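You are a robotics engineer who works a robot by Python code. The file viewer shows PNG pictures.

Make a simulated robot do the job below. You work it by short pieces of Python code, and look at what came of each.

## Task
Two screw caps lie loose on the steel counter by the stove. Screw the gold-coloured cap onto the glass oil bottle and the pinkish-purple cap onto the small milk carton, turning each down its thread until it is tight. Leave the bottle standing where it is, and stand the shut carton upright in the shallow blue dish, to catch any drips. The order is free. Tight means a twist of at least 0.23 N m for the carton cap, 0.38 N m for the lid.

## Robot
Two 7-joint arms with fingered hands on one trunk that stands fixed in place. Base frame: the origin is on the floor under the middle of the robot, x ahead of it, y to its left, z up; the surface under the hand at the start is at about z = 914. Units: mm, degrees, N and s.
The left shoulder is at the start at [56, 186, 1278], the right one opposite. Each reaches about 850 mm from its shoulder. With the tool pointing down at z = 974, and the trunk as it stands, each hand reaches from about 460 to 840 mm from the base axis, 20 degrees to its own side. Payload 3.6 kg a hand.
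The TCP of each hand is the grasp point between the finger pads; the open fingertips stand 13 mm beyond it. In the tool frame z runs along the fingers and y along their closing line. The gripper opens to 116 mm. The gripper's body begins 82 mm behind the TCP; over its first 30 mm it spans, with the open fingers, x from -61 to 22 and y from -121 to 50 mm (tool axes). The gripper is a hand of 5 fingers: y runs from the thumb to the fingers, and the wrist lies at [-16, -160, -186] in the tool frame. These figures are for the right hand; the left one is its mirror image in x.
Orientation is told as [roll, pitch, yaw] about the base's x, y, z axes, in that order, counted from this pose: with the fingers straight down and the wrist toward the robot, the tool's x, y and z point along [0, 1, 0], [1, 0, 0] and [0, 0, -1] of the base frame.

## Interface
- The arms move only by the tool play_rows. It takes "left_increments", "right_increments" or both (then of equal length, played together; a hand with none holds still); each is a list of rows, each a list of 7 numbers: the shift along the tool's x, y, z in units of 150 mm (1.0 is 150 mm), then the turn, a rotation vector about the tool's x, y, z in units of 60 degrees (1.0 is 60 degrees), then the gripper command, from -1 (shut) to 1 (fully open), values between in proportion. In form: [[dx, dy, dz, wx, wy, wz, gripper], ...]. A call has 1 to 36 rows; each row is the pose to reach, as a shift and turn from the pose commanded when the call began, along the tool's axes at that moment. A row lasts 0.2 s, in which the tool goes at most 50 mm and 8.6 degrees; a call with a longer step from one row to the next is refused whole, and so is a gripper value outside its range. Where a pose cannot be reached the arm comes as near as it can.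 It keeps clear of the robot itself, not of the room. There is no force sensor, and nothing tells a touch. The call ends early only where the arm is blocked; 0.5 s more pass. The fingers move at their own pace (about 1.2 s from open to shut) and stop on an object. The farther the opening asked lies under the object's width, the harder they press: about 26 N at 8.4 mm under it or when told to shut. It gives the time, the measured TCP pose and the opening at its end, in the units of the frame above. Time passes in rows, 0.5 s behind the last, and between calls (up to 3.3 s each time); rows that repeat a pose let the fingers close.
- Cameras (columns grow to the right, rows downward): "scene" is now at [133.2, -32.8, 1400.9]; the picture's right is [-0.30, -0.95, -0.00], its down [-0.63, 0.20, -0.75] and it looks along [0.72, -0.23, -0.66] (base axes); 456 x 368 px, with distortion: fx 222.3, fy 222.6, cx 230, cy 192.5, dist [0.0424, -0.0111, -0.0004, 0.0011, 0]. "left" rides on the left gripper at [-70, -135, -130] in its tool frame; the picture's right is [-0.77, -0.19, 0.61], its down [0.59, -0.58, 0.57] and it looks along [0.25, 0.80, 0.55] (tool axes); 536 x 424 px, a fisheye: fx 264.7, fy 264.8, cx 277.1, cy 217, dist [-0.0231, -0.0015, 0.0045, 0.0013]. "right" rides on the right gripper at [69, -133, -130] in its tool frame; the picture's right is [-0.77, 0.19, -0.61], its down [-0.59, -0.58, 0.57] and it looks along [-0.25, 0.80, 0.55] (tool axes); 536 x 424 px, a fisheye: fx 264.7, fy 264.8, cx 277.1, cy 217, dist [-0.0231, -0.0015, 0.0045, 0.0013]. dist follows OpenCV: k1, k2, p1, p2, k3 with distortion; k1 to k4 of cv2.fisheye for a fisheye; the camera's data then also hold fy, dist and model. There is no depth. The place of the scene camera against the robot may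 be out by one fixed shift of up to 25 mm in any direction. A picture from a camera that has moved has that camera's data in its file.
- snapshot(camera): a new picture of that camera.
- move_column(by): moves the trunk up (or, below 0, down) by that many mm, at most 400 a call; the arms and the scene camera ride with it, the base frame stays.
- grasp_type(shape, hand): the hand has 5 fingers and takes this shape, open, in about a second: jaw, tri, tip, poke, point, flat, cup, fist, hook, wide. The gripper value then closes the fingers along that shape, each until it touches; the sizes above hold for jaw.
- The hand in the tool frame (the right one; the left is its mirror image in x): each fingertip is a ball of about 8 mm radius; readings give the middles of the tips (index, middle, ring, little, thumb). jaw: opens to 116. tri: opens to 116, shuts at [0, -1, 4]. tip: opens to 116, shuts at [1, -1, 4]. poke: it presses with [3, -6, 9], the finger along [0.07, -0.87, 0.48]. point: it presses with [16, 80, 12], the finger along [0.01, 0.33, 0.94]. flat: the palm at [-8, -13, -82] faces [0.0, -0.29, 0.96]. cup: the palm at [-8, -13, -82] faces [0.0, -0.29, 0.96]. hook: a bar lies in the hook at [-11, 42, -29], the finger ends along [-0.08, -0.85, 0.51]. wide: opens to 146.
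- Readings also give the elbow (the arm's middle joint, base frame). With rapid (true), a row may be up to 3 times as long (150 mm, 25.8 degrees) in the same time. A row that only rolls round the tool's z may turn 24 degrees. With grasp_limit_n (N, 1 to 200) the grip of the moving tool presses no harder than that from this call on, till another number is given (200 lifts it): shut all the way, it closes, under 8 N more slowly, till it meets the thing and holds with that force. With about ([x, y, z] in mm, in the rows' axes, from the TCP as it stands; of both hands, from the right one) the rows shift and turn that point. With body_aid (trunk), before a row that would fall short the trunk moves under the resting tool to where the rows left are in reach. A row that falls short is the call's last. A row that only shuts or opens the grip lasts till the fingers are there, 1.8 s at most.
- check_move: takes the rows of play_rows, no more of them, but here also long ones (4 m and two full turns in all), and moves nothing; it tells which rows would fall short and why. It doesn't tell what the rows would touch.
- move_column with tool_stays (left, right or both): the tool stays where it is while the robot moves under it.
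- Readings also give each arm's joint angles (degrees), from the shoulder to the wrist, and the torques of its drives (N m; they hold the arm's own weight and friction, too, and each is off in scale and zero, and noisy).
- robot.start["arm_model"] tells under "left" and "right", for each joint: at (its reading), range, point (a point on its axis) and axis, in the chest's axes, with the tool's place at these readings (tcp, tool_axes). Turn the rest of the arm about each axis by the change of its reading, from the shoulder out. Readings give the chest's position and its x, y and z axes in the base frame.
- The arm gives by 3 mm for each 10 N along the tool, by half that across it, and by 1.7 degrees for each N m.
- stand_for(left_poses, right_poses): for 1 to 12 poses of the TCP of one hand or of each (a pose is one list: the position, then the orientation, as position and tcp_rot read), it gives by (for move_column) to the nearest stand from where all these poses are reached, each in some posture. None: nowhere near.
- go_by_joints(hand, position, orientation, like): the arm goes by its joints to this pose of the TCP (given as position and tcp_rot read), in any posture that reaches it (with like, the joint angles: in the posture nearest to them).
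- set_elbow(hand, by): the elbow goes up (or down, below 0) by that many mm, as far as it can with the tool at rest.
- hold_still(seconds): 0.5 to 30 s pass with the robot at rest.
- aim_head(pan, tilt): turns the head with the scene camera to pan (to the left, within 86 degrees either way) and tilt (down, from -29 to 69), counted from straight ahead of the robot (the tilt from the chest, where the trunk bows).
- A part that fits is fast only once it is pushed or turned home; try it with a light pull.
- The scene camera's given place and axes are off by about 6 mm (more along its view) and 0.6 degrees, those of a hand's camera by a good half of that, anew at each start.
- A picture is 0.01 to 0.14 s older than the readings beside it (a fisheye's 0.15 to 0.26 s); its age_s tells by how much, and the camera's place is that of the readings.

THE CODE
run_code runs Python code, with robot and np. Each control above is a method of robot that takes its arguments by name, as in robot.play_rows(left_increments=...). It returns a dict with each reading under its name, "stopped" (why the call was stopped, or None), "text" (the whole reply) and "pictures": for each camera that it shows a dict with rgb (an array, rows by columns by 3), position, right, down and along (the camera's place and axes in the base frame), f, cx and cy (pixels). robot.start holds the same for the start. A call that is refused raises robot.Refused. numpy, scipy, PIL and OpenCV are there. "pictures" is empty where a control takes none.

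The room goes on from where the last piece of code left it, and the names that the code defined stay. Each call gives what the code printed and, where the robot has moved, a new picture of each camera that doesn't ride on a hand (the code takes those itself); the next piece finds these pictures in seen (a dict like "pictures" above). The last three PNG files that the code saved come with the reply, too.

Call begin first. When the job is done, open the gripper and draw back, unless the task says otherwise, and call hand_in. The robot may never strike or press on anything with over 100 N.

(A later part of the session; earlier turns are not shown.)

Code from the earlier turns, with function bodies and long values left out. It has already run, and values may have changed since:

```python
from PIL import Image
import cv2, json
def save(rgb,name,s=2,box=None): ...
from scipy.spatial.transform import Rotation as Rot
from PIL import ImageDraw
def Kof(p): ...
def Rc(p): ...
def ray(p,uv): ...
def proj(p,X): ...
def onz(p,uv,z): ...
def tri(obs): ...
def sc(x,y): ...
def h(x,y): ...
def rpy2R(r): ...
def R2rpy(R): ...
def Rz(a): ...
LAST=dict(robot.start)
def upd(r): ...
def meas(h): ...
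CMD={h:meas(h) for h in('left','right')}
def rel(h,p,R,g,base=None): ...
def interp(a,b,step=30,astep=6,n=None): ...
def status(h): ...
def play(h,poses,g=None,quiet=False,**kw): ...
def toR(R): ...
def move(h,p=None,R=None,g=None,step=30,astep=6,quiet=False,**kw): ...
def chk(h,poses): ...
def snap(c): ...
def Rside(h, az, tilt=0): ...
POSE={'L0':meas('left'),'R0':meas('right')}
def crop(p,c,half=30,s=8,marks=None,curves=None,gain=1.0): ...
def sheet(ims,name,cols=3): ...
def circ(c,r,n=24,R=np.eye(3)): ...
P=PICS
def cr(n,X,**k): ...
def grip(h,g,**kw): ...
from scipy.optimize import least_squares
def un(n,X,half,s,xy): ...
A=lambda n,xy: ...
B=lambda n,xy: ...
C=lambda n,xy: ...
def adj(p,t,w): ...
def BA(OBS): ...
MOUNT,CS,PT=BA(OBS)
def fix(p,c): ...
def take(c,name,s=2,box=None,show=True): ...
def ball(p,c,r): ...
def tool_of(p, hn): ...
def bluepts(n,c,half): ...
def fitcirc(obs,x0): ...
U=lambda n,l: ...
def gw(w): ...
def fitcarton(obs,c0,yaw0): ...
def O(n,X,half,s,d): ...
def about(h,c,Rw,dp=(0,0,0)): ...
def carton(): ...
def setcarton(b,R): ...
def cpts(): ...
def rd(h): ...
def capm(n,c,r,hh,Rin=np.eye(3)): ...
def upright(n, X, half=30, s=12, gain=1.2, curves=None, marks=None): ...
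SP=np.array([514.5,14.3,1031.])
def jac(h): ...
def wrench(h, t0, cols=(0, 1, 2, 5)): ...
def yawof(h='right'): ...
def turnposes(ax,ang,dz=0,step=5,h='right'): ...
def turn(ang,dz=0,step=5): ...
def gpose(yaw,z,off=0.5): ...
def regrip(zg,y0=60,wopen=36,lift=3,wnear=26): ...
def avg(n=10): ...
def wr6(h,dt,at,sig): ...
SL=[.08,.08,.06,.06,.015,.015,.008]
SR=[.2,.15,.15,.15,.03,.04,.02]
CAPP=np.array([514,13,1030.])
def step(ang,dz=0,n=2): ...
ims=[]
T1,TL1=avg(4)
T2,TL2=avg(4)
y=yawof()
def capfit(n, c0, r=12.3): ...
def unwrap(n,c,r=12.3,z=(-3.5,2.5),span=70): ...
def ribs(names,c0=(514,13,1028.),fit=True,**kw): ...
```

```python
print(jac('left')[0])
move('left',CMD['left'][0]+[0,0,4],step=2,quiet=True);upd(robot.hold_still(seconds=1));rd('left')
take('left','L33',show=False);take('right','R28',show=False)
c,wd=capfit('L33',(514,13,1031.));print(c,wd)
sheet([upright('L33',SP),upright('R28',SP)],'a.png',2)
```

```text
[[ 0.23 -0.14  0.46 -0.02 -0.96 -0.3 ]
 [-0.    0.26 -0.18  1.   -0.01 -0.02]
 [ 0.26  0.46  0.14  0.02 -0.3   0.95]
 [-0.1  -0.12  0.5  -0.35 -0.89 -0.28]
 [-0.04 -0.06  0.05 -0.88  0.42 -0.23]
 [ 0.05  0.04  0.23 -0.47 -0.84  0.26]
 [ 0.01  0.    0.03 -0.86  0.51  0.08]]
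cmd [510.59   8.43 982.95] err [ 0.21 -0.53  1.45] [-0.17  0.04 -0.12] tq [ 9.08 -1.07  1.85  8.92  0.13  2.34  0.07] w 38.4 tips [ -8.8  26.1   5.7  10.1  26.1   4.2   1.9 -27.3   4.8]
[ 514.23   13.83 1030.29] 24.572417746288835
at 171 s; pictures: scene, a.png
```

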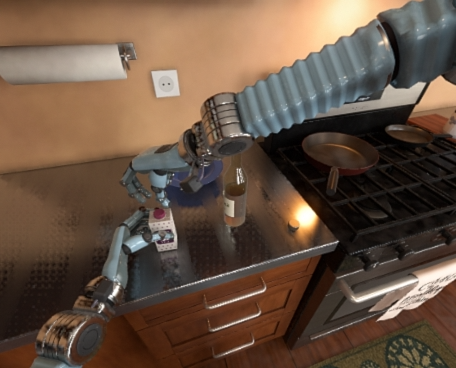

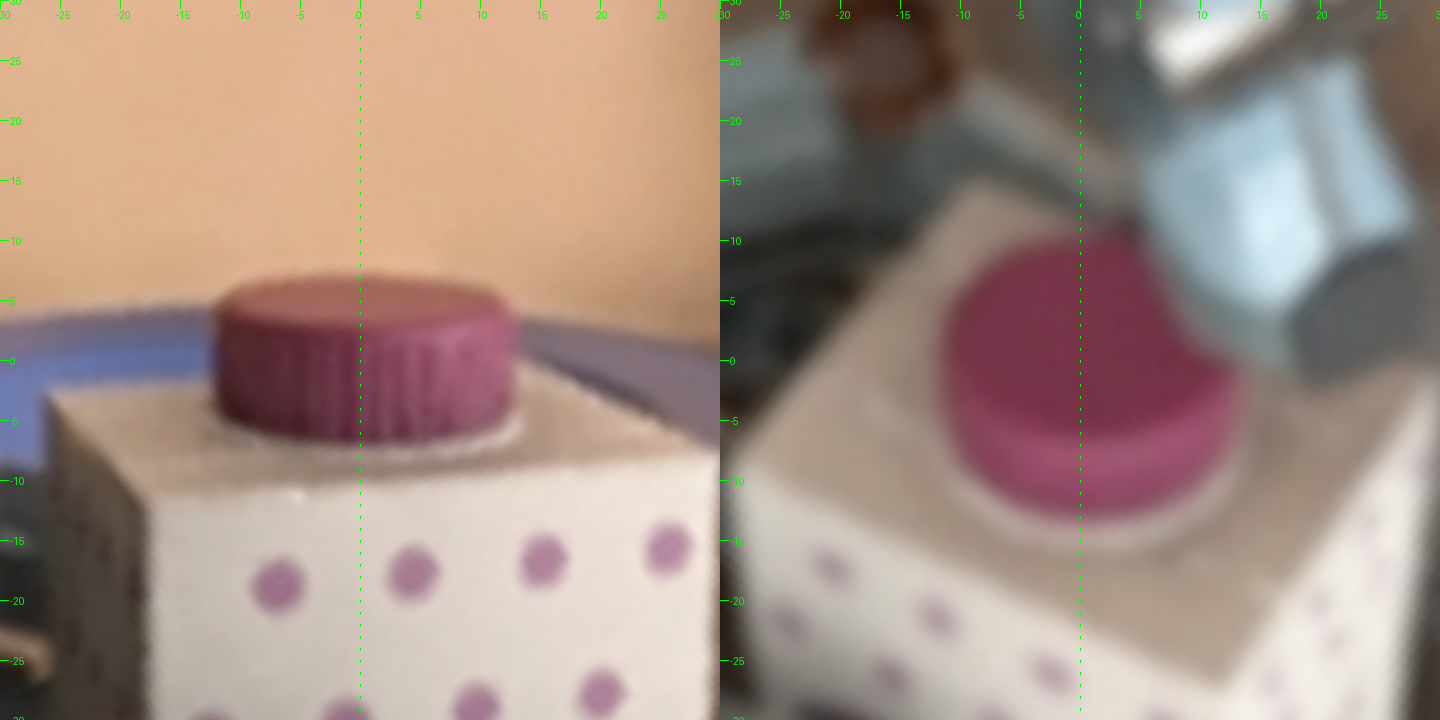

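```python
def depthpt(p,uv):
    o,d=ray(p,uv);ts=[]
    if d[0]>1e-3: ts.append((990-o[0])/d[0])
    if d[2]<-1e-3:
        t=(914-o[2])/d[2];X=o+d*t
        ts.append(t if X[0]>390 else (0-o[2])/d[2])
    t=min(ts+[1500]);return o+d*t
def gauge(n0,n1,hn,dbg=False,excl=[]):
    a,b_=P[n0],P[n1];g0=cv2.cvtColor(a['rgb'].astype(np.uint8),cv2.COLOR_RGB2GRAY);g1=cv2.cvtColor(b_['rgb'].astype(np.uint8),cv2.COLOR_RGB2GRAY)
    m=np.zeros(g0.shape,np.uint8);cv2.circle(m,(277,217),258,255,-1)
    poly=np.array([[0,195],[110,180],[190,145],[250,155],[290,200],[325,320],[320,370],[250,350],[180,290],[110,424],[0,424]])
    if hn=='right': poly=np.array([[536-x+16,y] for x,y in poly])
    cv2.fillPoly(m,[poly],0)
    for X_,r_ in excl:
        u=proj(a,X_)
        if np.all(np.abs(u)<2000): cv2.circle(m,(int(u[0]),int(u[1])),int(265*r_/np.linalg.norm(np.array(X_)-a['position'])),0,-1)
    f0=cv2.goodFeaturesToTrack(g0,400,0.01,6,mask=m)
    f1,st,_=cv2.calcOpticalFlowPyrLK(g0,g1,f0,None,winSize=(13,13),maxLevel=2,criteria=(3,50,0.001))
    f0=f0[st[:,0]==1,0];f1=f1[st[:,0]==1,0];XX=np.array([depthpt(a,u) for u in f0]);c=POSE[n0][0]
    def f(x):
        Rw=Rot.from_rotvec(np.radians(x[3:])).as_matrix();q=dict(a);q['position']=c+Rw@(a['position']-c)+x[:3]
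        q['right'],q['down'],q['along']=(Rw@Rc(a)).T;return (proj(q,XX)-f1).ravel()
    s=least_squares(f,np.zeros(6),loss='soft_l1',f_scale=0.2);s=least_squares(f,s.x,loss='cauchy',f_scale=0.15)
    res=np.linalg.norm(s.fun.reshape(-1,2),axis=1)
    if dbg:
        im=Image.fromarray(a['rgb'].astype(np.uint8)).resize((1072,848));d=ImageDraw.Draw(im)
        for u,e in zip(f0*2,res): d.ellipse([u[0]-2,u[1]-2,u[0]+2,u[1]+2],fill=(0,255,0) if e<0.3 else (255,0,0))
        im.save('g.png')
    return s.x,int((res<0.3).sum()),len(res)
EX=[([514,13,970],70),([514,13,1060],70),([490,-20,1130],90)]
for a_,b_ in(('L29','L30'),('L30','L31'),('L32','tmp'),('L28','L27'),('L23','L25'),('L23','L22')): print(a_,b_,gauge(a_,b_,'left',dbg=a_=='L32',excl=EX))
```

```text
L29 L30 (array([ 0.04, -0.05, -0.03, -0.  ,  0.04, -0.06]), 142, 182)
L30 L31 (array([-0.42, -0.05,  0.51,  0.05,  0.04, -0.01]), 22, 160)
L32 tmp (array([-0.99, -1.04,  1.  ,  0.42, -0.22, -0.48]), 38, 172)
L28 L27 (array([-0.85, -0.06,  1.04, -0.1 , -0.  , -0.52]), 58, 158)
L23 L25 (array([-0.06,  0.  , -0.01,  0.07, -0.04, -0.05]), 103, 186)
L23 L22 (array([-0.62, -0.16,  0.29, -0.01, -0.1 , -0.04]), 39, 178)
at 171 s; pictures: g.png
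```

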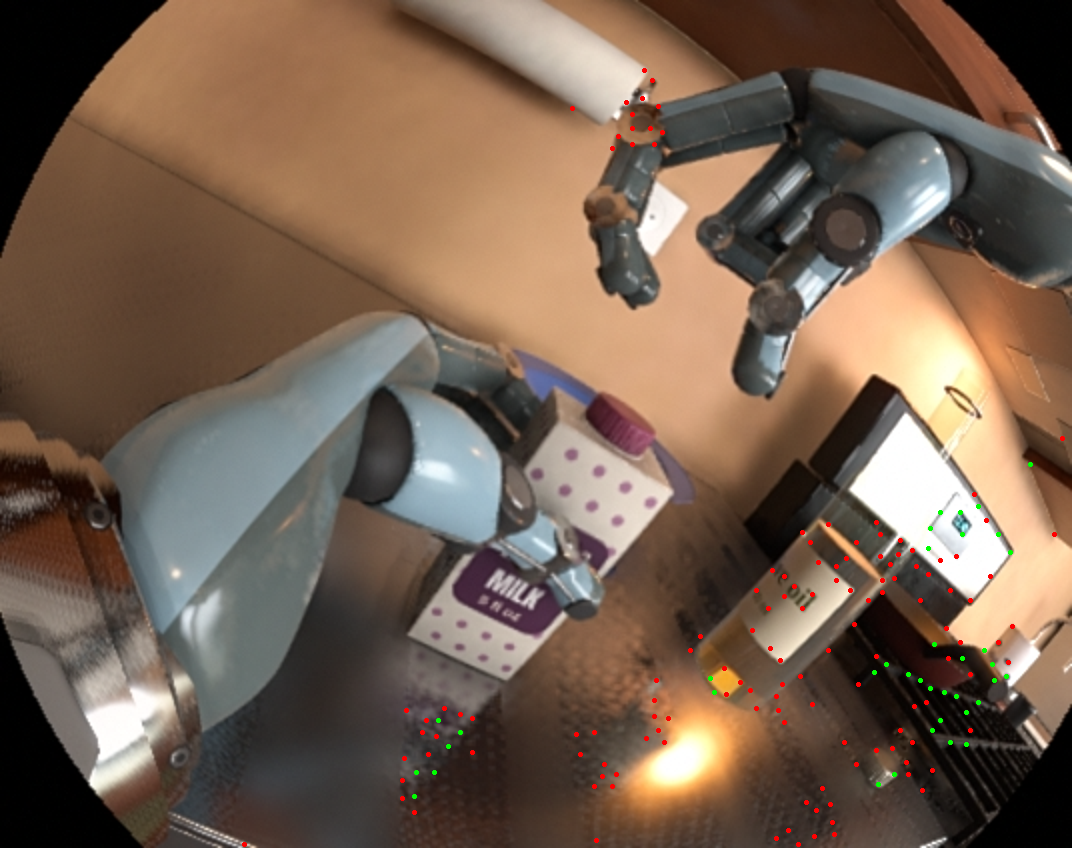

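```python
_dp=depthpt
def depthpt(p,uv):
    o,d=ray(p,uv);X=_dp(p,uv);c=PT['ring'][:2];a=d[:2]@d[:2];b_=(o[:2]-c)@d[:2];cc=(o[:2]-c)@(o[:2]-c)-32**2;D=b_*b_-a*cc
    if D>0:
        t=(-b_-np.sqrt(D))/a;Y=o+d*t
        if t>0 and 914<Y[2]<1100: return Y
    return X
def hp(rgb):
    g=np.log(rgb.astype(np.float32).mean(2)+12);g=cv2.GaussianBlur(g,(0,0),0.8)-cv2.GaussianBlur(g,(0,0),4);return np.clip(128+g*160,0,255).astype(np.uint8)
def gauge(n0,n1,hn,dbg=False,excl=[]):
    a,b_=P[n0],P[n1];g0=hp(a['rgb']);g1=hp(b_['rgb'])
    m=np.zeros(g0.shape,np.uint8);cv2.circle(m,(277,217),268,255,-1);m[:6]=0;m[-6:]=0;m[:,-6:]=0;m[:,:6]=0
    poly=np.array([[0,195],[110,180],[190,145],[250,155],[290,200],[325,320],[320,370],[250,350],[180,290],[110,424],[0,424]])
    if hn=='right': poly=np.array([[536-x+16,y] for x,y in poly])
    cv2.fillPoly(m,[poly],0)
    for X_,r_ in excl:
        u=proj(a,X_)
        if np.all(np.abs(u)<2000): cv2.circle(m,(int(u[0]),int(u[1])),int(265*r_/np.linalg.norm(np.array(X_)-a['position'])),0,-1)
    f0=cv2.goodFeaturesToTrack(g0,300,0.03,5,mask=m)
    f1,st,_=cv2.calcOpticalFlowPyrLK(g0,g1,f0,None,winSize=(13,13),maxLevel=1,criteria=(3,50,0.001))
    f0=f0[st[:,0]==1,0];f1=f1[st[:,0]==1,0];XX=np.array([depthpt(a,u) for u in f0]);c=POSE[n0][0]
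    def f(x):
        Rw=Rot.from_rotvec(np.radians(x[3:])).as_matrix();q=dict(a);q['position']=c+Rw@(a['position']-c)+x[:3]
        q['right'],q['down'],q['along']=(Rw@Rc(a)).T;return (proj(q,XX)-f1).ravel()
    s=least_squares(f,np.zeros(6),loss='soft_l1',f_scale=0.2);s=least_squares(f,s.x,loss='cauchy',f_scale=0.15)
    res=np.linalg.norm(s.fun.reshape(-1,2),axis=1)
    if dbg:
        im=Image.fromarray(a['rgb'].astype(np.uint8)).resize((1072,848));d=ImageDraw.Draw(im)
        for u,e in zip(f0*2,res): d.ellipse([u[0]-2,u[1]-2,u[0]+2,u[1]+2],fill=(0,255,0) if e<0.3 else (255,0,0))
        im.save('g.png')
    return s.x,int((res<0.3).sum()),len(res)
for a_,b_ in(('L29','L30'),('L30','L31'),('L32','tmp'),('L28','L27')): print(a_,b_,gauge(a_,b_,'left',excl=EX))
AX=np.array([513.9,12.9,1038.])
move('right',*gpose(45,1045),quiet=True);grip('right',gw(29));move('right',*gpose(45,1037.3),step=3,quiet=True)
T,TL=avg(6);T0=T.mean(0);TL0=TL.mean(0);take('left','G0',show=False)
grip('right',gw(22));grip('right',-1)
def sense(n=4):
    T,TL=avg(n);w=wr6('left',TL.mean(0)-TL0,CAPP,SL)[0];take('left','G1',show=False);g=gauge('G0','G1','left',excl=EX)
    print('  Lwrench',w,'gauge',g,'j7 %.2f'%T.mean(0)[6]);return w,g[0]
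w,g=sense();rd('right')
sheet([upright('G0',SP),upright('G1',SP)],'a.png',2)
```

```text
L29 L30 (array([ 0.08, -0.11, -0.1 , -0.01,  0.03, -0.06]), 126, 134)
L30 L31 (array([ 0.17, -0.08, -0.06,  0.02,  0.01, -0.08]), 127, 146)
L32 tmp (array([-0.04, -2.67,  0.39,  0.37, -0.16, -0.5 ]), 82, 134)
L28 L27 (array([-1.41, -0.22,  0.63, -0.1 , -0.05, -0.48]), 95, 154)
right w 28.4 [[10.1, 21.9, 4.9], [-9.2, 22.0, 4.4], [-26.2, -25.7, -50.9], [-36.7, -29.3, -60.4], [0.1, -22.7, 3.9]] None
right w 21.4 [[9.0, 17.9, 3.7], [-9.0, 17.4, 4.4], [-24.6, -26.6, -57.3], [-35.0, -28.7, -66.2], [-0.4, -17.7, 5.1]] None
right w 15.2 [[8.8, 16.9, 4.8], [-9.1, 16.9, 4.0], [-26.0, -25.3, -63.2], [-37.9, -26.7, -71.5], [0.1, -16.1, 3.8]] None
  Lwrench [-1.26 -0.76  1.91 -0.09 -0.31 -0.27] gauge (array([ 0.2 ,  0.41, -0.34, -0.23,  0.25,  0.04]), 115, 162) j7 0.17
cmd [ 514.25   13.25 1037.3 ] err [ 1.75 -0.15  1.9 ] [ 0.42 -0.14  0.1 ] tq [12.85  2.31  9.06 -2.06 -0.58  0.42  0.18] w 15.3 tips [  8.8  16.9   4.8  -9.1  16.9   4.    0.1 -16.1   3.8]
at 181 s; pictures: scene, a.png
```

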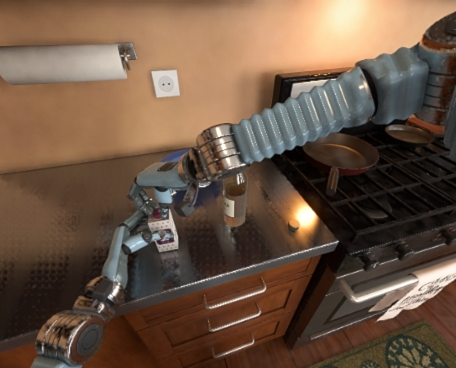

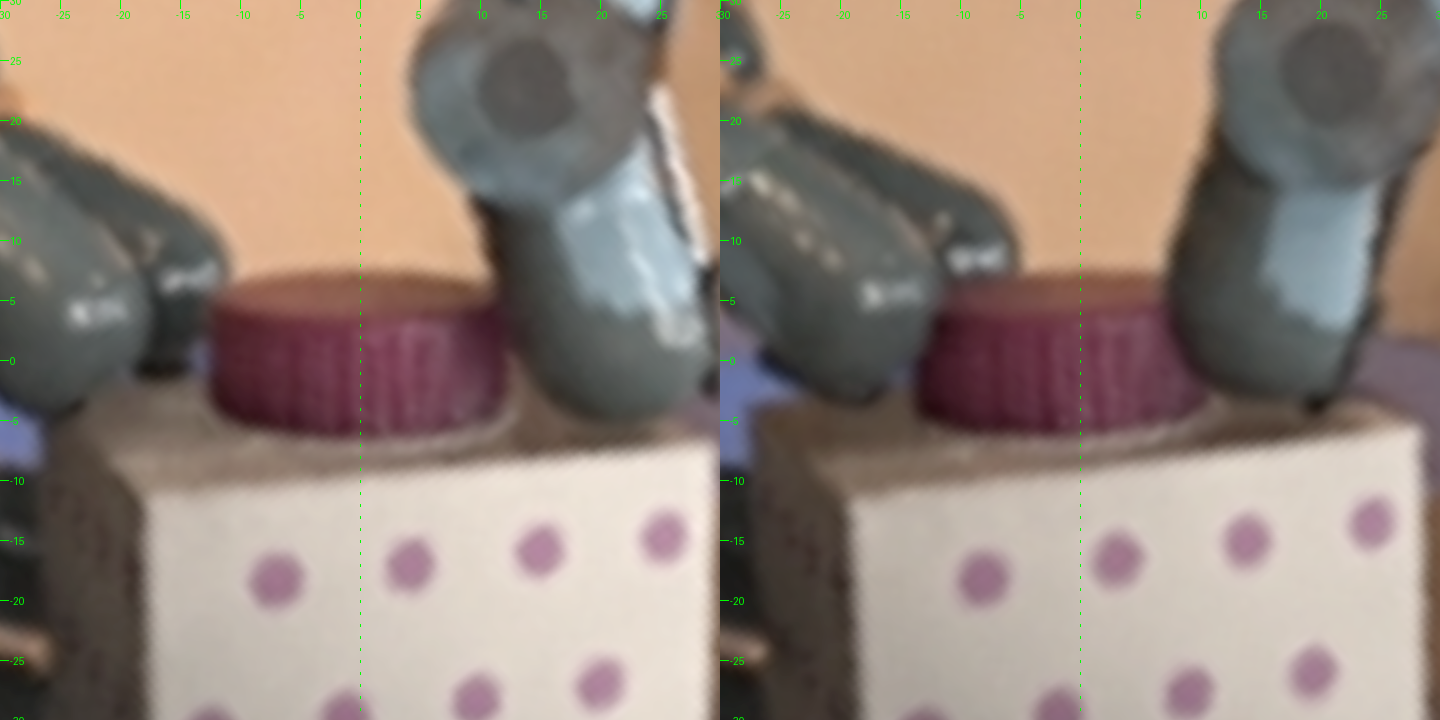

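```python
grip('right',gw(27))
AX=np.array([513.4,12.6,1038.])
move('right',*gpose(50,1037.3),quiet=True)
T,TL=avg(6);T0=T.mean(0);TL0=TL.mean(0);take('left','G0',show=False)
move('right',*gpose(50,1035.6),quiet=True);sense(2)
grip('right',gw(22));grip('right',-1)
w,g=sense();rd('right')
sheet([upright('G0',SP),upright('G1',SP)],'a.png',2)
```

```text
right w 27.6 [[9.7, 20.9, 3.9], [-10.7, 21.5, 4.3], [-25.9, -25.0, -65.1], [-37.6, -26.2, -72.1], [1.0, -18.5, 3.2]] None
  Lwrench [ 0.05  0.23  0.87 -0.17 -0.26 -0.25] gauge (array([ 0.09, -0.08, -0.17,  0.02,  0.03, -0.01]), 137, 158) j7 0.17
right w 22.3 [[9.2, 18.2, 3.9], [-10.1, 17.3, 4.6], [-25.5, -25.7, -59.9], [-37.1, -27.6, -68.5], [0.8, -17.5, 4.8]] None
right w 14.6 [[8.6, 16.9, 5.2], [-9.6, 16.6, 4.9], [-26.6, -25.1, -64.7], [-37.7, -26.4, -72.0], [0.2, -16.5, 4.3]] None
  Lwrench [-1.72 -0.45  3.11 -0.19 -0.37 -0.39] gauge (array([ 0.49, -0.07, -0.79, -0.11,  0.26,  0.07]), 132, 158) j7 0.12
cmd [ 513.72   12.98 1035.6 ] err [ 1.88 -0.08  2.9 ] [ 0.08 -0.06  0.  ] tq [12.44  2.7   8.72 -2.83 -0.5   0.43  0.13] w 14.6 tips [  8.6  16.9   5.2  -8.9  17.3   4.5   0.2 -16.5   4.3]
at 191 s; pictures: scene, a.png
```

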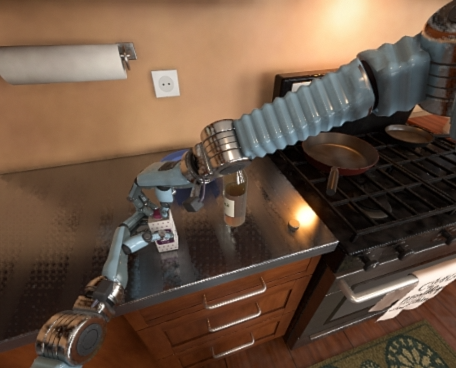

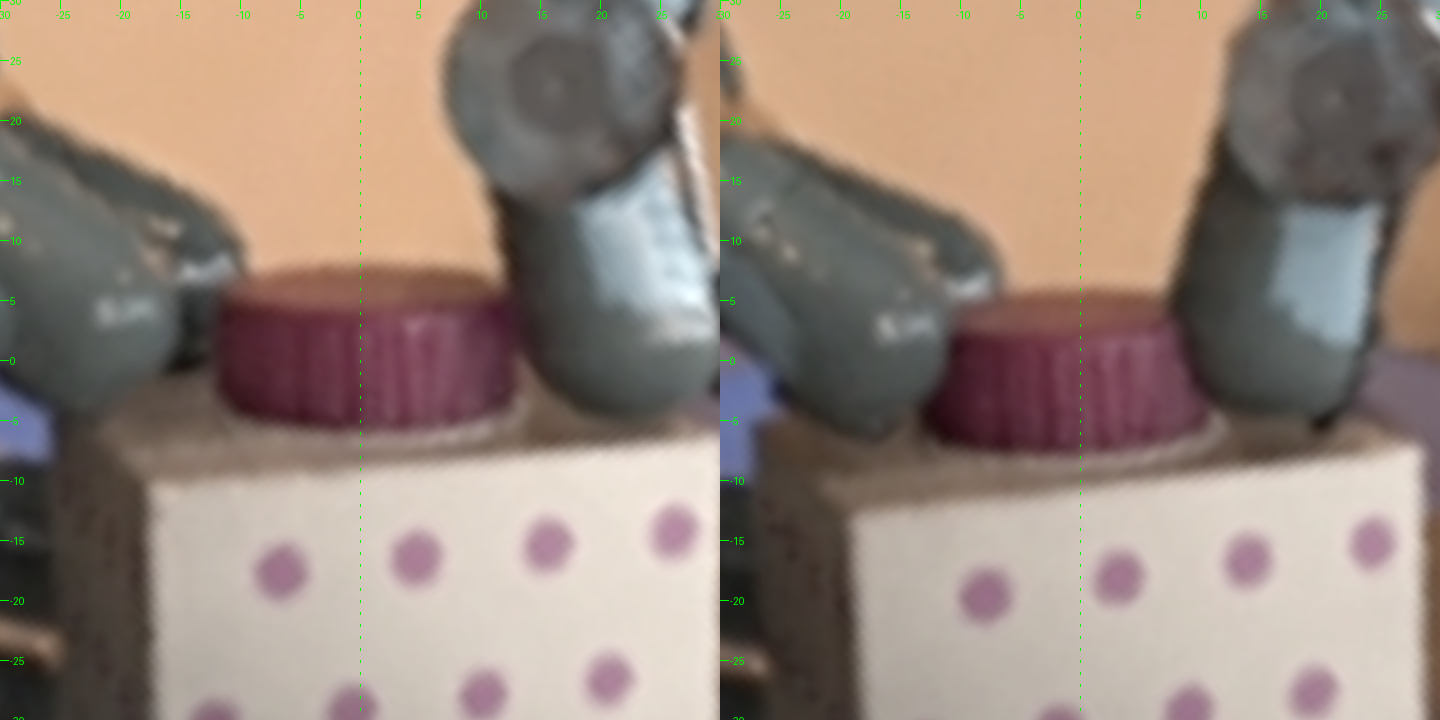

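```python
def nudge(w,k=0.7,lim=1.2):
    global AX
    d=np.clip(k*np.array([w[0],w[1],0]),-lim,lim);AX=AX+d;move('right',CMD['right'][0]+d,quiet=True)
nudge(w);w,g=sense(3)
ims=[]
for i in range(6):
    turn(-4,0,step=2);w,g=sense(2)
    if np.hypot(*w[:2])>0.8: nudge(w);w,g=sense(2)
    ims.append(upright('G1',SP-[0,0,5],half=30,s=8))
    t=np.array(LAST['right_fingertips'])
    if t[4][1]>-14.5 or t[0][1]<11: break
sheet(ims,'a.png',3)
```

```text
Lwrench [ 0.74  0.09  3.09 -0.29 -0.6  -0.43] gauge (array([ 0.29, -0.25, -0.7 , -0.11,  0.17, -0.05]), 126, 158) j7 0.16
yaw 46.0 err [0.95 0.16 3.2 ] [0.14 0.   0.1 ] tq [11.76  2.32  8.69 -1.08 -0.38  0.23  0.24] w 15.1 tips [  8.8  15.5   4.1 -10.2  17.5   4.6  -0.1 -14.7   2.8] Ltq [0.37 3.49 0.04]
  Lwrench [-0.1  -0.48  2.66 -0.19 -0.39  0.12] gauge (array([ 0.1 , -0.17, -0.5 , -0.11,  0.11, -0.12]), 122, 158) j7 0.23
yaw 42.0 err [ 0.43 -0.32  2.2 ] [ 0.27 -0.3   0.3 ] tq [11.98  2.25  9.09 -1.44 -0.63  0.22  0.26] w 14.7 tips [  8.7  14.9   3.9  -9.3  17.7   4.3  -0.4 -14.8   2.6] Ltq [0.38 3.35 0.04]
  Lwrench [ 0.22  0.2   1.49 -0.25 -0.49 -0.39] gauge (array([-0.05, -0.01, -0.23, -0.11,  0.07, -0.23]), 115, 158) j7 0.26
yaw 38.0 err [ 0.71 -0.59  1.6 ] [0.36 0.03 0.4 ] tq [11.99  2.72  8.46 -2.29 -0.53 -0.15  0.34] w 14.7 tips [ 10.   14.5   3.6  -9.8  18.2   3.8  -0.4 -14.8   2.6] Ltq [0.37 3.62 0.08]
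  Lwrench [-1.27 -0.07  2.78 -0.15 -0.31  0.31] gauge (array([ 0.06, -0.4 , -0.49, -0.07,  0.16, -0.32]), 111, 158) j7 0.26
  Lwrench [ 1.2  -0.1   2.19 -0.08 -0.27  0.19] gauge (array([-0.16, -0.22, -0.27, -0.09,  0.07, -0.36]), 102, 158) j7 0.30
yaw 34.0 err [1.28 0.18 2.2 ] [-0.08 -0.42  0.4 ] tq [12.14  2.56  8.2  -1.05 -0.42 -0.03  0.34] w 14.1 tips [ 10.   14.5   3.6  -9.9  18.3   4.5  -1.1 -14.7   3.1] Ltq [0.21 3.49 0.08]
  Lwrench [ 1.45  0.23  1.67 -0.19 -0.43  0.22] gauge (array([-0.3 , -0.47, -0.28, -0.05,  0.08, -0.46]), 106, 158) j7 0.32
  Lwrench [ 0.16  0.14  2.49 -0.15 -0.33  0.42] gauge (array([-0.01, -0.81, -0.53, -0.02,  0.1 , -0.5 ]), 94, 158) j7 0.37
yaw 30.0 err [ 0.65 -0.15  1.9 ] [0.22 0.01 0.4 ] tq [11.79  3.59  8.15 -2.35 -0.75 -0.62  0.28] w 14.1 tips [ 10.1  13.9   4.5  -9.9  18.3   4.5   2.1 -16.6   3.8] Ltq [0.12 3.4  0.12]
  Lwrench [-0.94  1.4   1.92 -0.22 -0.39  0.25] gauge (array([-0.03, -0.8 , -0.61,  0.1 ,  0.16, -0.38]), 107, 158) j7 0.28
  Lwrench [-0.62  0.43  2.15 -0.16 -0.27  0.46] gauge (array([ 0.02, -0.58, -0.5 ,  0.08,  0.09, -0.25]), 106, 158) j7 0.28
yaw 26.0 err [0.39 0.9  2.4 ] [ 0.22 -0.23  0.2 ] tq [12.07  3.77  8.15 -1.69 -0.85 -0.51  0.25] w 14.2 tips [ 10.1  13.9   4.5  -9.2  18.7   3.6   0.3 -16.7   3.2] Ltq [0.34 3.44 0.17]
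  Lwrench [-0.89  0.41  2.51 -0.2  -0.31  0.32] gauge (array([ 0.02, -0.47, -0.47,  0.06,  0.13, -0.38]), 106, 158) j7 0.27
  Lwrench [ 0.39  0.43  2.03 -0.23 -0.41  0.11] gauge (array([-0.06, -0.46, -0.4 ,  0.03,  0.07, -0.35]), 104, 158) j7 0.30
at 210 s; pictures: scene, a.png
```

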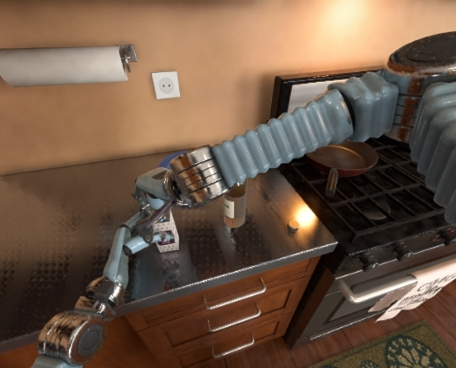

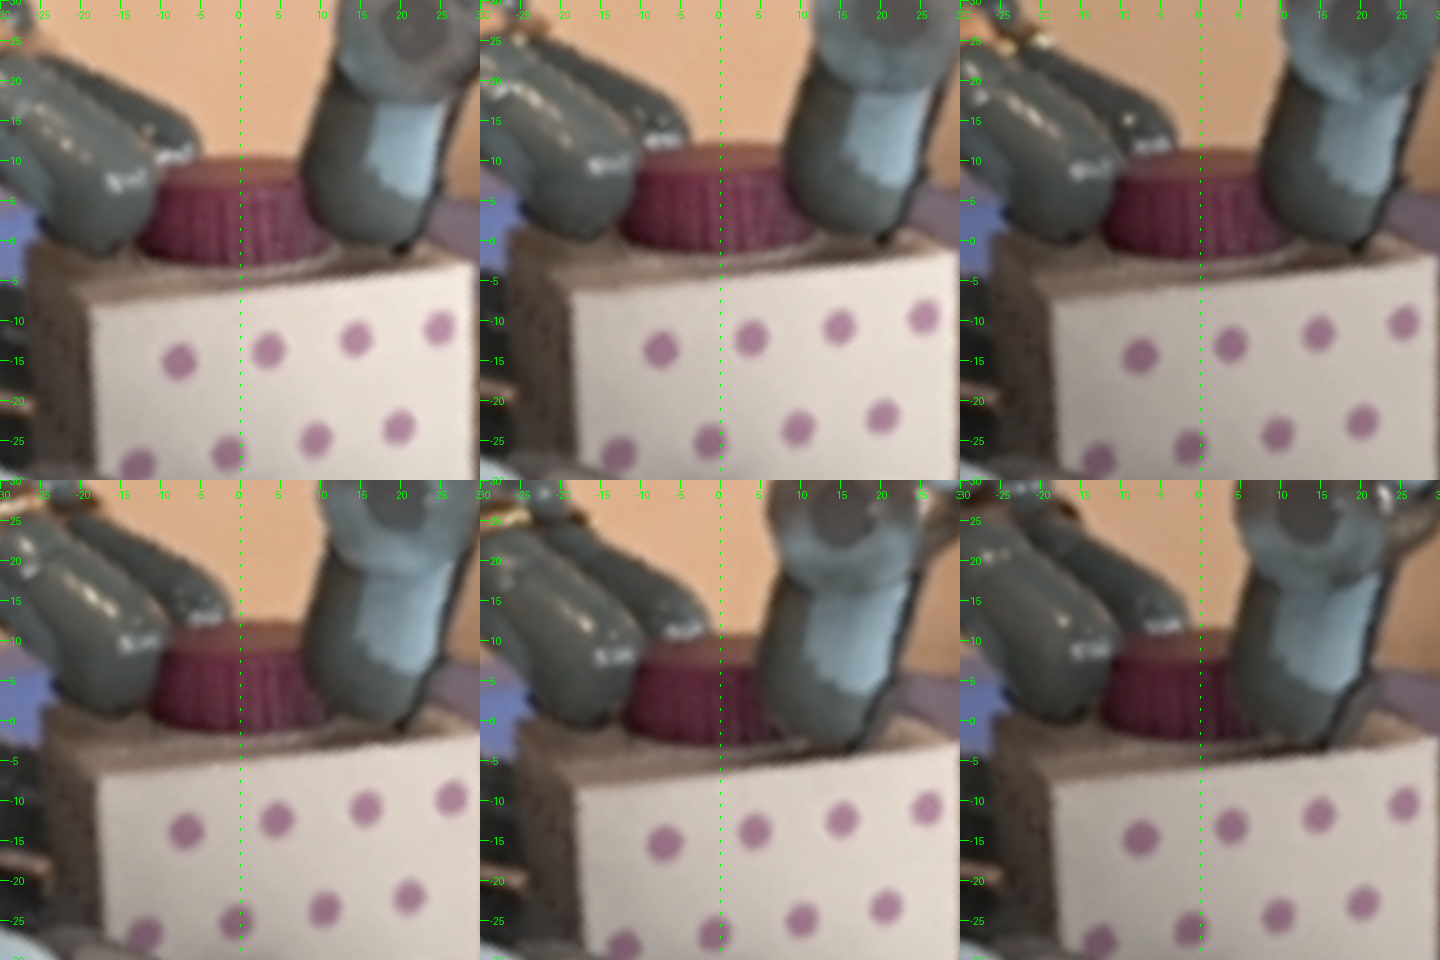

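```python
grip('right',gw(36));sense(2)
move('right',*gpose(yawof(),1046),quiet=True);move('right',*gpose(55,1046),quiet=True)
take('left','L34',show=False)
move('left',CMD['left'][0]-[0,0,4],step=2,quiet=True);upd(robot.hold_still(seconds=1));rd('left')
take('left','L35',show=False);take('right','R29',show=False)
sg=ribs(['L29','L32','L35'])
sheet([upright('L35',SP),upright('R29',SP)],'a.png',2);print(AX)
```

```text
right w 35.4 [[8.8, 26.2, 4.8], [-9.2, 26.7, 3.6], [-25.6, -26.6, -50.9], [-36.1, -29.3, -60.1], [0.1, -26.1, 4.7]] None
  Lwrench [ 0.26  0.31  0.73 -0.01 -0.05 -0.04] gauge (array([ 0.15, -0.24, -0.18,  0.01,  0.02, -0.01]), 136, 158) j7 0.17
cmd [510.59   8.43 978.95] err [-0.39 -0.83  2.95] [-0.01 -0.34 -0.11] tq [ 6.62 -0.19  1.42  6.6  -0.01  1.22  0.01] w 38.4 tips [ -8.5  27.2   5.4   9.3  26.3   4.1  -0.2 -25.7   5.7]
L29 [ 513.89   12.95 1027.62] 24.427261699981315
L32 [ 513.94   12.58 1028.59] 24.398734025554923
L35 [ 514.55   13.58 1029.2 ] 24.29312726357474
[ 511.03   13.67 1038.  ]
at 217 s; pictures: scene, b.png, a.png
```

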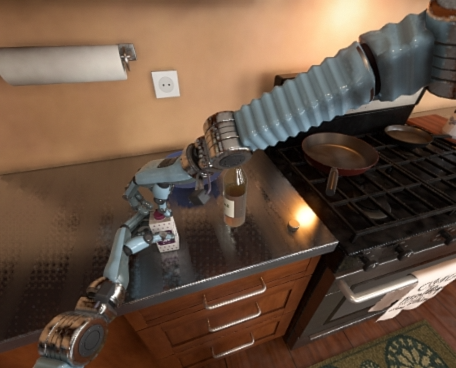

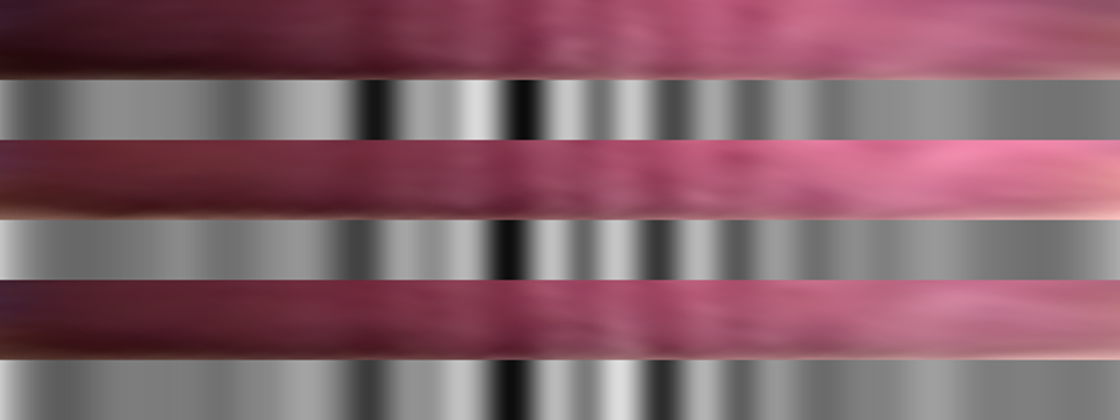

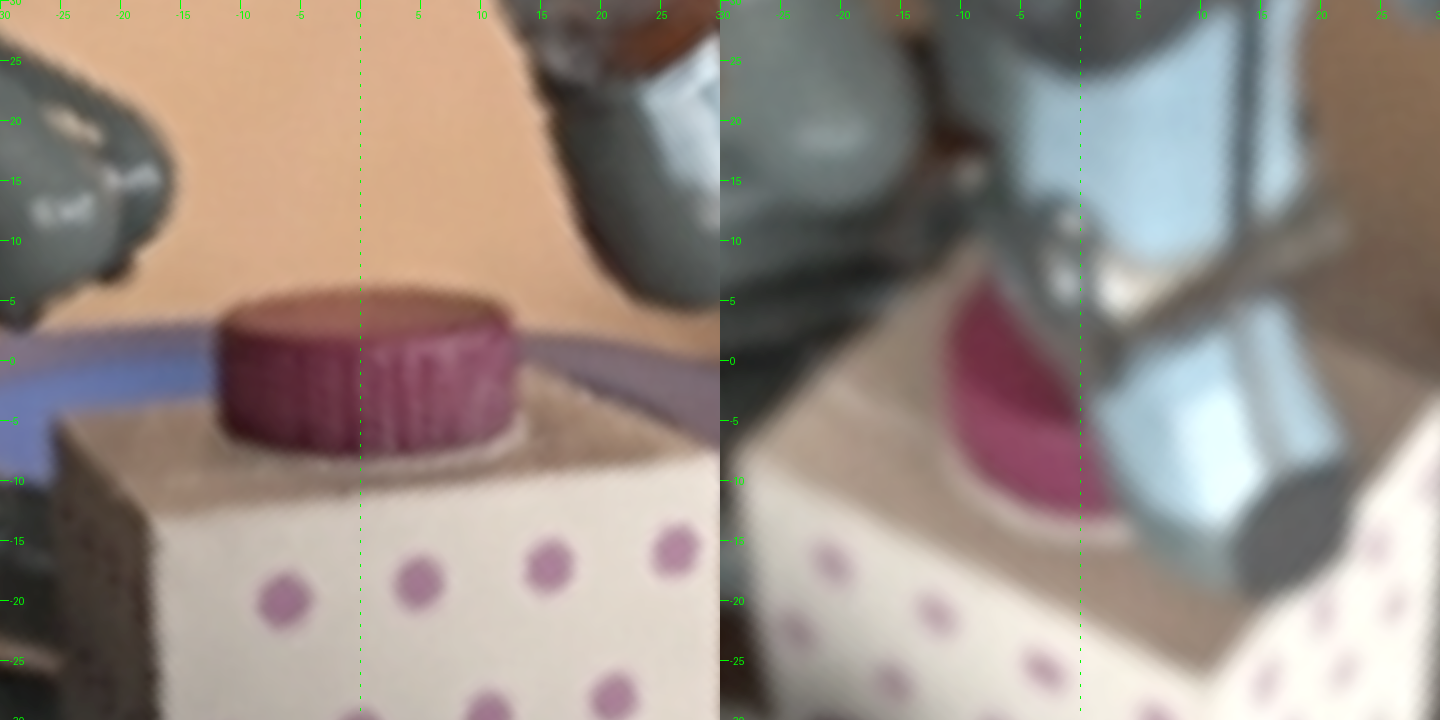

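```python
AX=np.array([513.3,12.6,1038.])
move('right',*gpose(55,1040),quiet=True);grip('right',gw(28));move('right',*gpose(55,1037),quiet=True)
T,TL=avg(4);T0=T.mean(0);TL0=TL.mean(0);take('left','G0',show=False)
move('right',*gpose(55,1034.6),quiet=True)
grip('right',gw(22));grip('right',-1);w,g=sense(3);rd('right')
ims=[upright('G1',SP-[0,0,5],half=30,s=8)];best=0
for i in range(5):
    turn(-4.5,0,step=2.3);w,g=sense(2)
    if np.hypot(*w[:2])>1.2: nudge(w,0.4);w,g=sense(2)
    ims.append(upright('G1',SP-[0,0,5],half=30,s=8))
    t=np.array(LAST['right_fingertips'])
    if t[4][1]>-14 or t[0][1]<11 or g[5]>best+0.08: break
    best=min(best,g[5])
sheet(ims,'a.png',3)
grip('right',gw(40));move('right',*gpose(yawof(),1050),quiet=True);move('right',*gpose(50,1080),quiet=True)
take('left','L36',show=False);sg=ribs(['L32','L35','L36'])
```

```text
right w 25.3 [[8.9, 21.5, 5.2], [-9.7, 21.5, 3.5], [-25.6, -26.6, -50.9], [-36.0, -29.3, -60.6], [-0.3, -21.6, 3.2]] None
right w 23.9 [[8.4, 19.4, 6.1], [-10.2, 20.5, 4.2], [-25.5, -25.9, -52.1], [-37.5, -28.5, -60.6], [-0.1, -19.1, 3.8]] None
right w 12.5 [[10.1, 16.1, 4.1], [-8.6, 16.9, 4.9], [-25.5, -25.9, -52.1], [-37.0, -29.6, -60.5], [0.0, -18.7, 4.9]] None
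  Lwrench [-2.49 -0.81  0.41  0.29  0.46  0.3 ] gauge (array([ 0.36,  0.39,  0.23, -0.09,  0.03,  0.11]), 114, 147) j7 0.10
cmd [ 513.59   13.01 1034.6 ] err [-0.59  0.89  3.5 ] [-0.08  0.06 -0.1 ] tq [12.67  2.56  8.71 -3.5  -0.43  0.65  0.09] w 19.5 tips [  8.6  14.3   4.  -10.1  17.8   4.8  -0.6 -14.9   5.4]
yaw 50.5 err [-1.02  1.31  3.4 ] [0.2  0.09 0.  ] tq [12.57  2.14  8.28 -3.74 -0.49  0.51  0.11] w 19.4 tips [  8.6  14.3   4.   -9.4  17.8   5.2  -1.1 -15.6   4. ] Ltq [ 0.08  0.99 -0.07]
  Lwrench [-2.24 -0.33  0.2   0.13  0.23 -0.02] gauge (array([ 0.31,  0.14,  0.07, -0.03,  0.07, -0.04]), 114, 147) j7 0.12
  Lwrench [-0.39  0.01 -0.43  0.01  0.01 -0.42] gauge (array([ 0.32,  0.07,  0.01, -0.03,  0.05, -0.07]), 117, 147) j7 0.15
yaw 46.0 err [-0.95  1.47  3.  ] [0.28 0.15 0.6 ] tq [12.42  3.01  9.32 -2.62 -0.74  0.    0.29] w 18.9 tips [  9.4  13.4   4.5  -9.4  18.2   3.3  -0.6 -15.5   4.8] Ltq [0.01 1.21 0.  ]
  Lwrench [-0.94 -0.23  0.39  0.14  0.2   0.31] gauge (array([ 0.09, -0.25, -0.1 ,  0.05,  0.04, -0.27]), 101, 147) j7 0.23
yaw 41.5 err [-1.08  1.7   2.9 ] [0.29 0.13 0.5 ] tq [12.03  3.12  9.25 -2.72 -0.84 -0.31  0.3 ] w 18.6 tips [  9.1  13.2   3.9  -9.4  18.2   3.3  -2.4 -16.2   4.9] Ltq [0.04 1.28 0.01]
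  Lwrench [-1.59  0.    0.39  0.08  0.14  0.36] gauge (array([ 0.08, -0.36, -0.13,  0.07,  0.08, -0.39]), 97, 147) j7 0.25
  Lwrench [-0.58  0.01  0.23  0.04  0.06  0.1 ] gauge (array([ 0.15, -0.49, -0.17,  0.05,  0.05, -0.43]), 88, 147) j7 0.29
yaw 37.0 err [-2.07  1.53  3.  ] [ 0.32 -0.26  0.7 ] tq [12.28  3.68  8.87 -3.36 -0.98 -0.5   0.19] w 18.7 tips [  8.3  11.9   4.5 -11.4  17.7   4.4   2.  -15.7   5. ] Ltq [-0.13  1.11 -0.01]
  Lwrench [-3.41  0.18  0.67  0.19  0.34  0.84] gauge (array([ 0.29, -0.59, -0.28,  0.14,  0.13, -0.34]), 102, 147) j7 0.21
  Lwrench [-2.28  0.73  0.59  0.14  0.27  0.8 ] gauge (array([ 0.09, -0.65, -0.3 ,  0.22,  0.05, -0.26]), 105, 147) j7 0.15
right w 39.4 [[8.9, 28.1, 4.9], [-9.3, 27.9, 3.9], [-25.9, -27.3, -51.0], [-37.1, -29.1, -60.3], [-0.1, -27.2, 4.2]] None
L32 [ 513.94   12.58 1028.59] 24.398734025554923
L35 [ 514.55   13.58 1029.2 ] 24.29312726357474
L36 [ 513.96   12.42 1028.97] 24.60511263335482
at 239 s; pictures: scene, a.png, b.png
```

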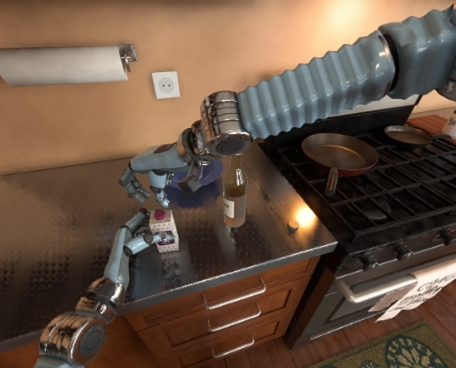

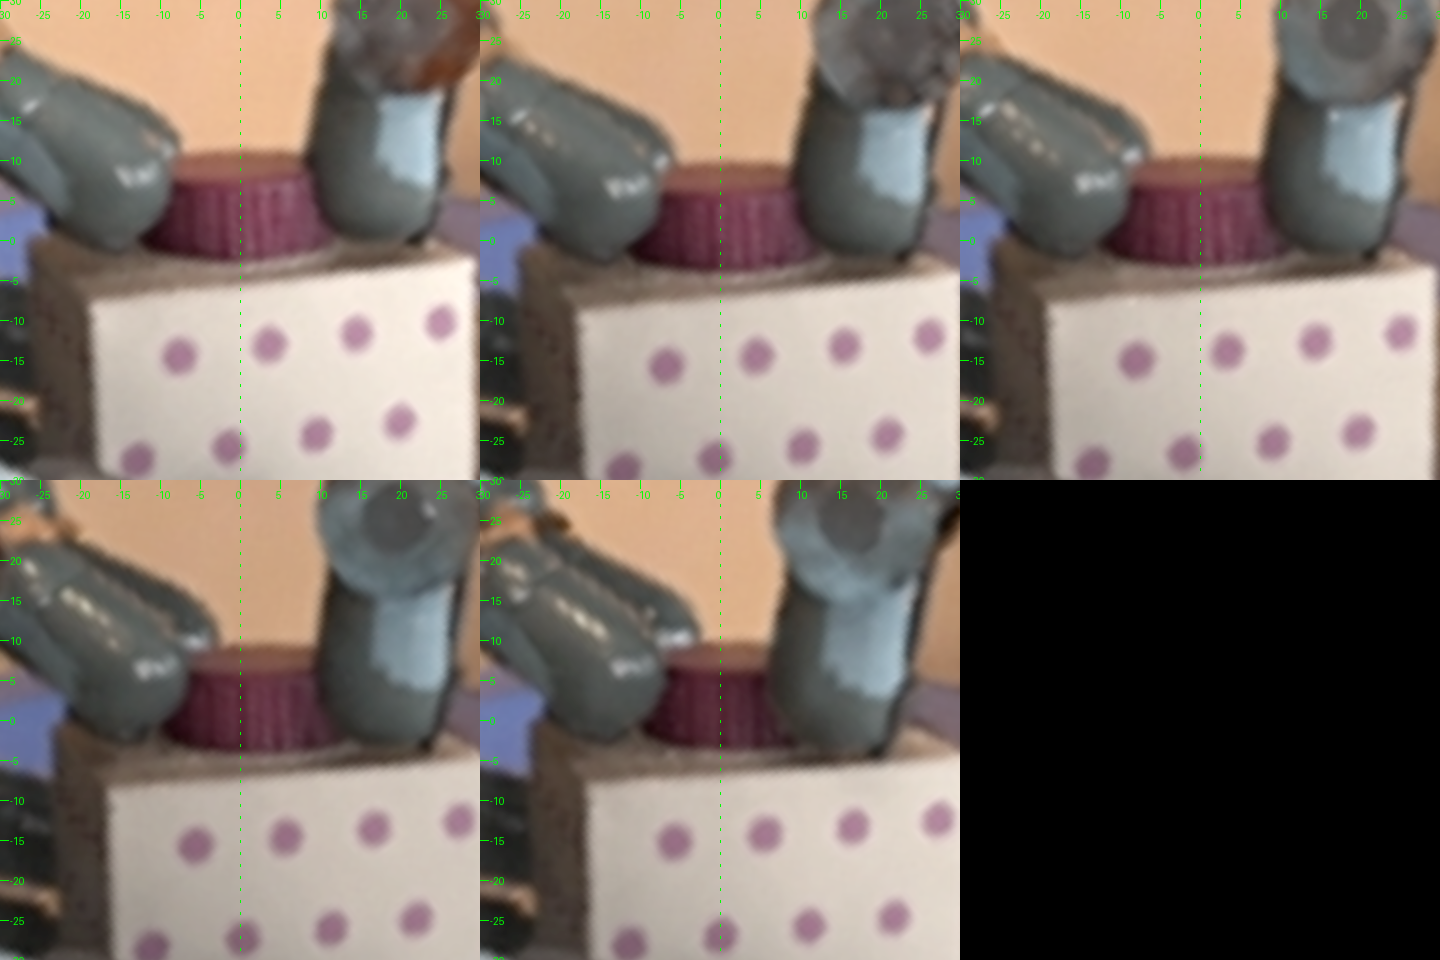

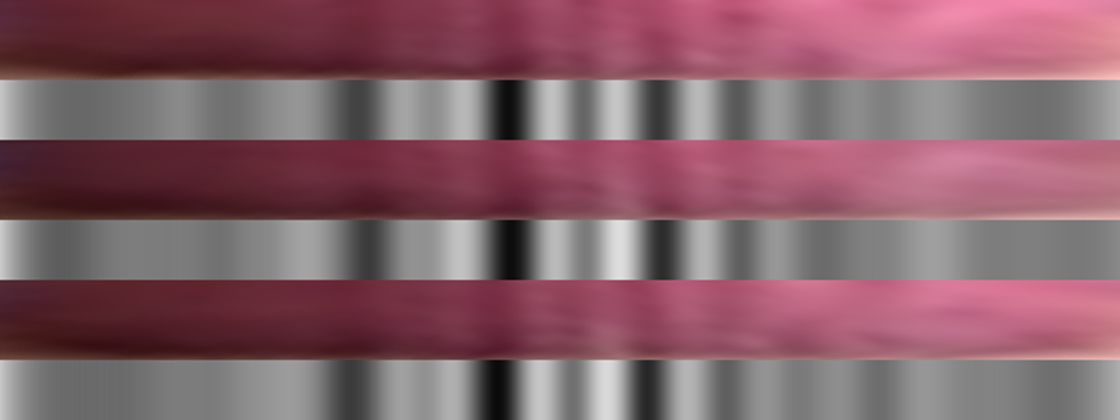

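```python
move('right',[490,-30,1150],[0,0,30])
grip('left',gw(46));grip('left',gw(85));upd(robot.hold_still(seconds=0.5))
take('left','L37',show=False);take('right','R30',show=False)
X=[517,13,985]
sheet([cr(n,X,half=80,s=4,marks=cpts()) for n in('L37','R30')],'a.png',2)
Rd=Rside('left',-66,35)
print(robot.stand_for(left_poses=[[786,-98,1007,*R2rpy(Rd)],[786,-98,1070,*R2rpy(Rd)],[517,13,998,*R2rpy(Rside('left',-90,35))]])['text'])
```

```text
right p [ 489.4  -29.3 1150.7] rpy [-0.1 -0.2 29.9] err [-0.6  0.7  0.7] [ 0.01 -0.22 -0.1 ] w 39.8 elb [ 258.5 -386.5 1406. ] q [110.  71. -95. 128.  62. -46.  70.]
left w 45.9 [[-9.0, 31.1, 5.6], [9.6, 31.1, 5.1], [27.6, 31.5, -0.4], [43.2, 26.2, -16.9], [-0.5, -31.0, 5.2]] None
left w 85.6 [[-9.6, 50.6, 3.3], [9.9, 49.8, 4.4], [27.5, 50.3, -0.6], [43.2, 53.5, -16.7], [0.7, -52.0, 5.0]] None
by: -300.0
at 243 s; pictures: scene, a.png
```

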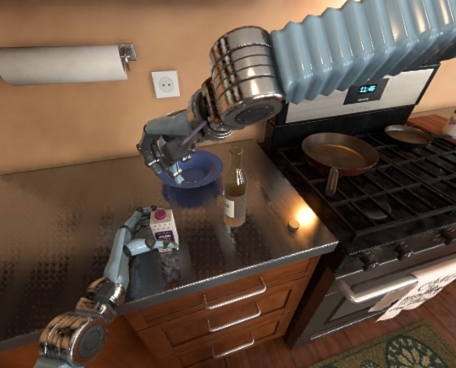

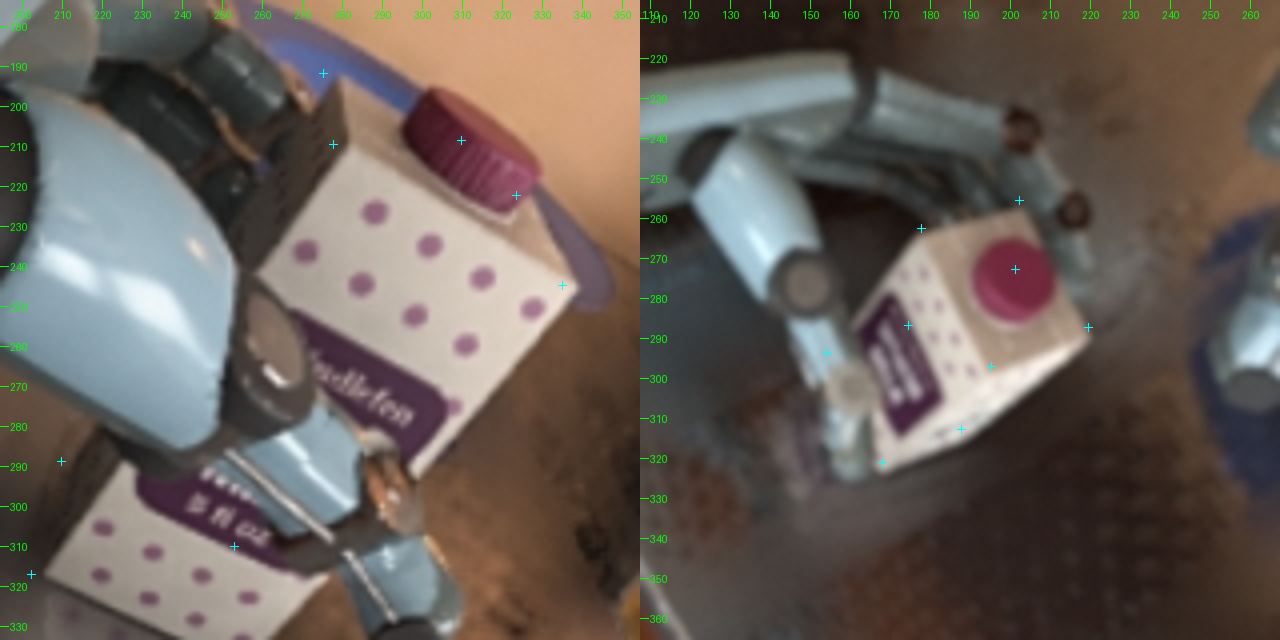

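```python
b,R=fitcarton(O('L37',X,80,4,{'FL':(342,77),'NL':(349,146),'NR':(579,286),'bNL':(45,573)})+O('R30',X,80,4,{'FL':(1023,209),'NL':(925,235),'NR':(988,377),'FR':(1093,338),'bNR':(881,472)}),[517,13,914],-6)
for tilt in(25,35):
  for az in(-55,-66,-77):
    Rd=Rside('left',az,tilt)
    print(tilt,az,[robot.stand_for(left_poses=[[x,-96,z,*R2rpy(Rd)]])['text'] for x,z in((783,1005),(783,1060),(775,1005))])
print(chk('left',[([517,13,1060],Rside('left',-90,30)),([783,-96,1060],Rside('left',-66,30)),([783,-96,1005],Rside('left',-66,30))]))
print(LAST['chest position'],LAST['trunk travel left (down, up)'],jac('left')[2])
```

```text
base [515.97   9.85 914.03] rpy [-0.23 -0.72 -7.51] spout [ 514.58   10.5  1030.42] res 0.9962641715301856
25 -55 ['by: -300.0', 'by: -300.0', 'by: -300.0']
25 -66 ['by: -300.0', 'by: -300.0', 'by: -300.0']
25 -77 ['by: -300.0', 'by: -300.0', 'by: -300.0']
35 -55 ['by: -300.0', 'by: -200.0', 'by: -300.0']
35 -66 ['by: -300.0', 'by: -200.0', 'by: -300.0']
35 -77 ['by: -300.0', 'by: -200.0', 'by: -300.0']
left hand would fall short: row 2, 3 (row 2: the arm would meet the other arm; short by 80.0 mm and 7.0 degrees; another posture of the arm reaches the last pose; with body_aid the robot looks for a place from which the rows are in reach)
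left fingertips at the last pose, as now bent (base frame): [[832.0, -84.0, 1011.0], [828.0, -76.0, 994.0], [824.0, -65.0, 981.0], [817.0, -43.0, 976.0], [737.0, -121.0, 1003.0]]
[15.5, -0.1, 1258.1] [-450.0, 312.0] [array([  35.17,  124.7 , 1257.09]), array([  35.83,  192.72, 1257.08]), array([  34.02,  221.27, 1167.98]), array([ 57.15, 278.27, 956.42]), array([147.33, 244.06, 949.75]), array([319.32, 161.3 , 993.54]), array([366.43, 133.28, 988.74])]
at 243 s; pictures: scene
```

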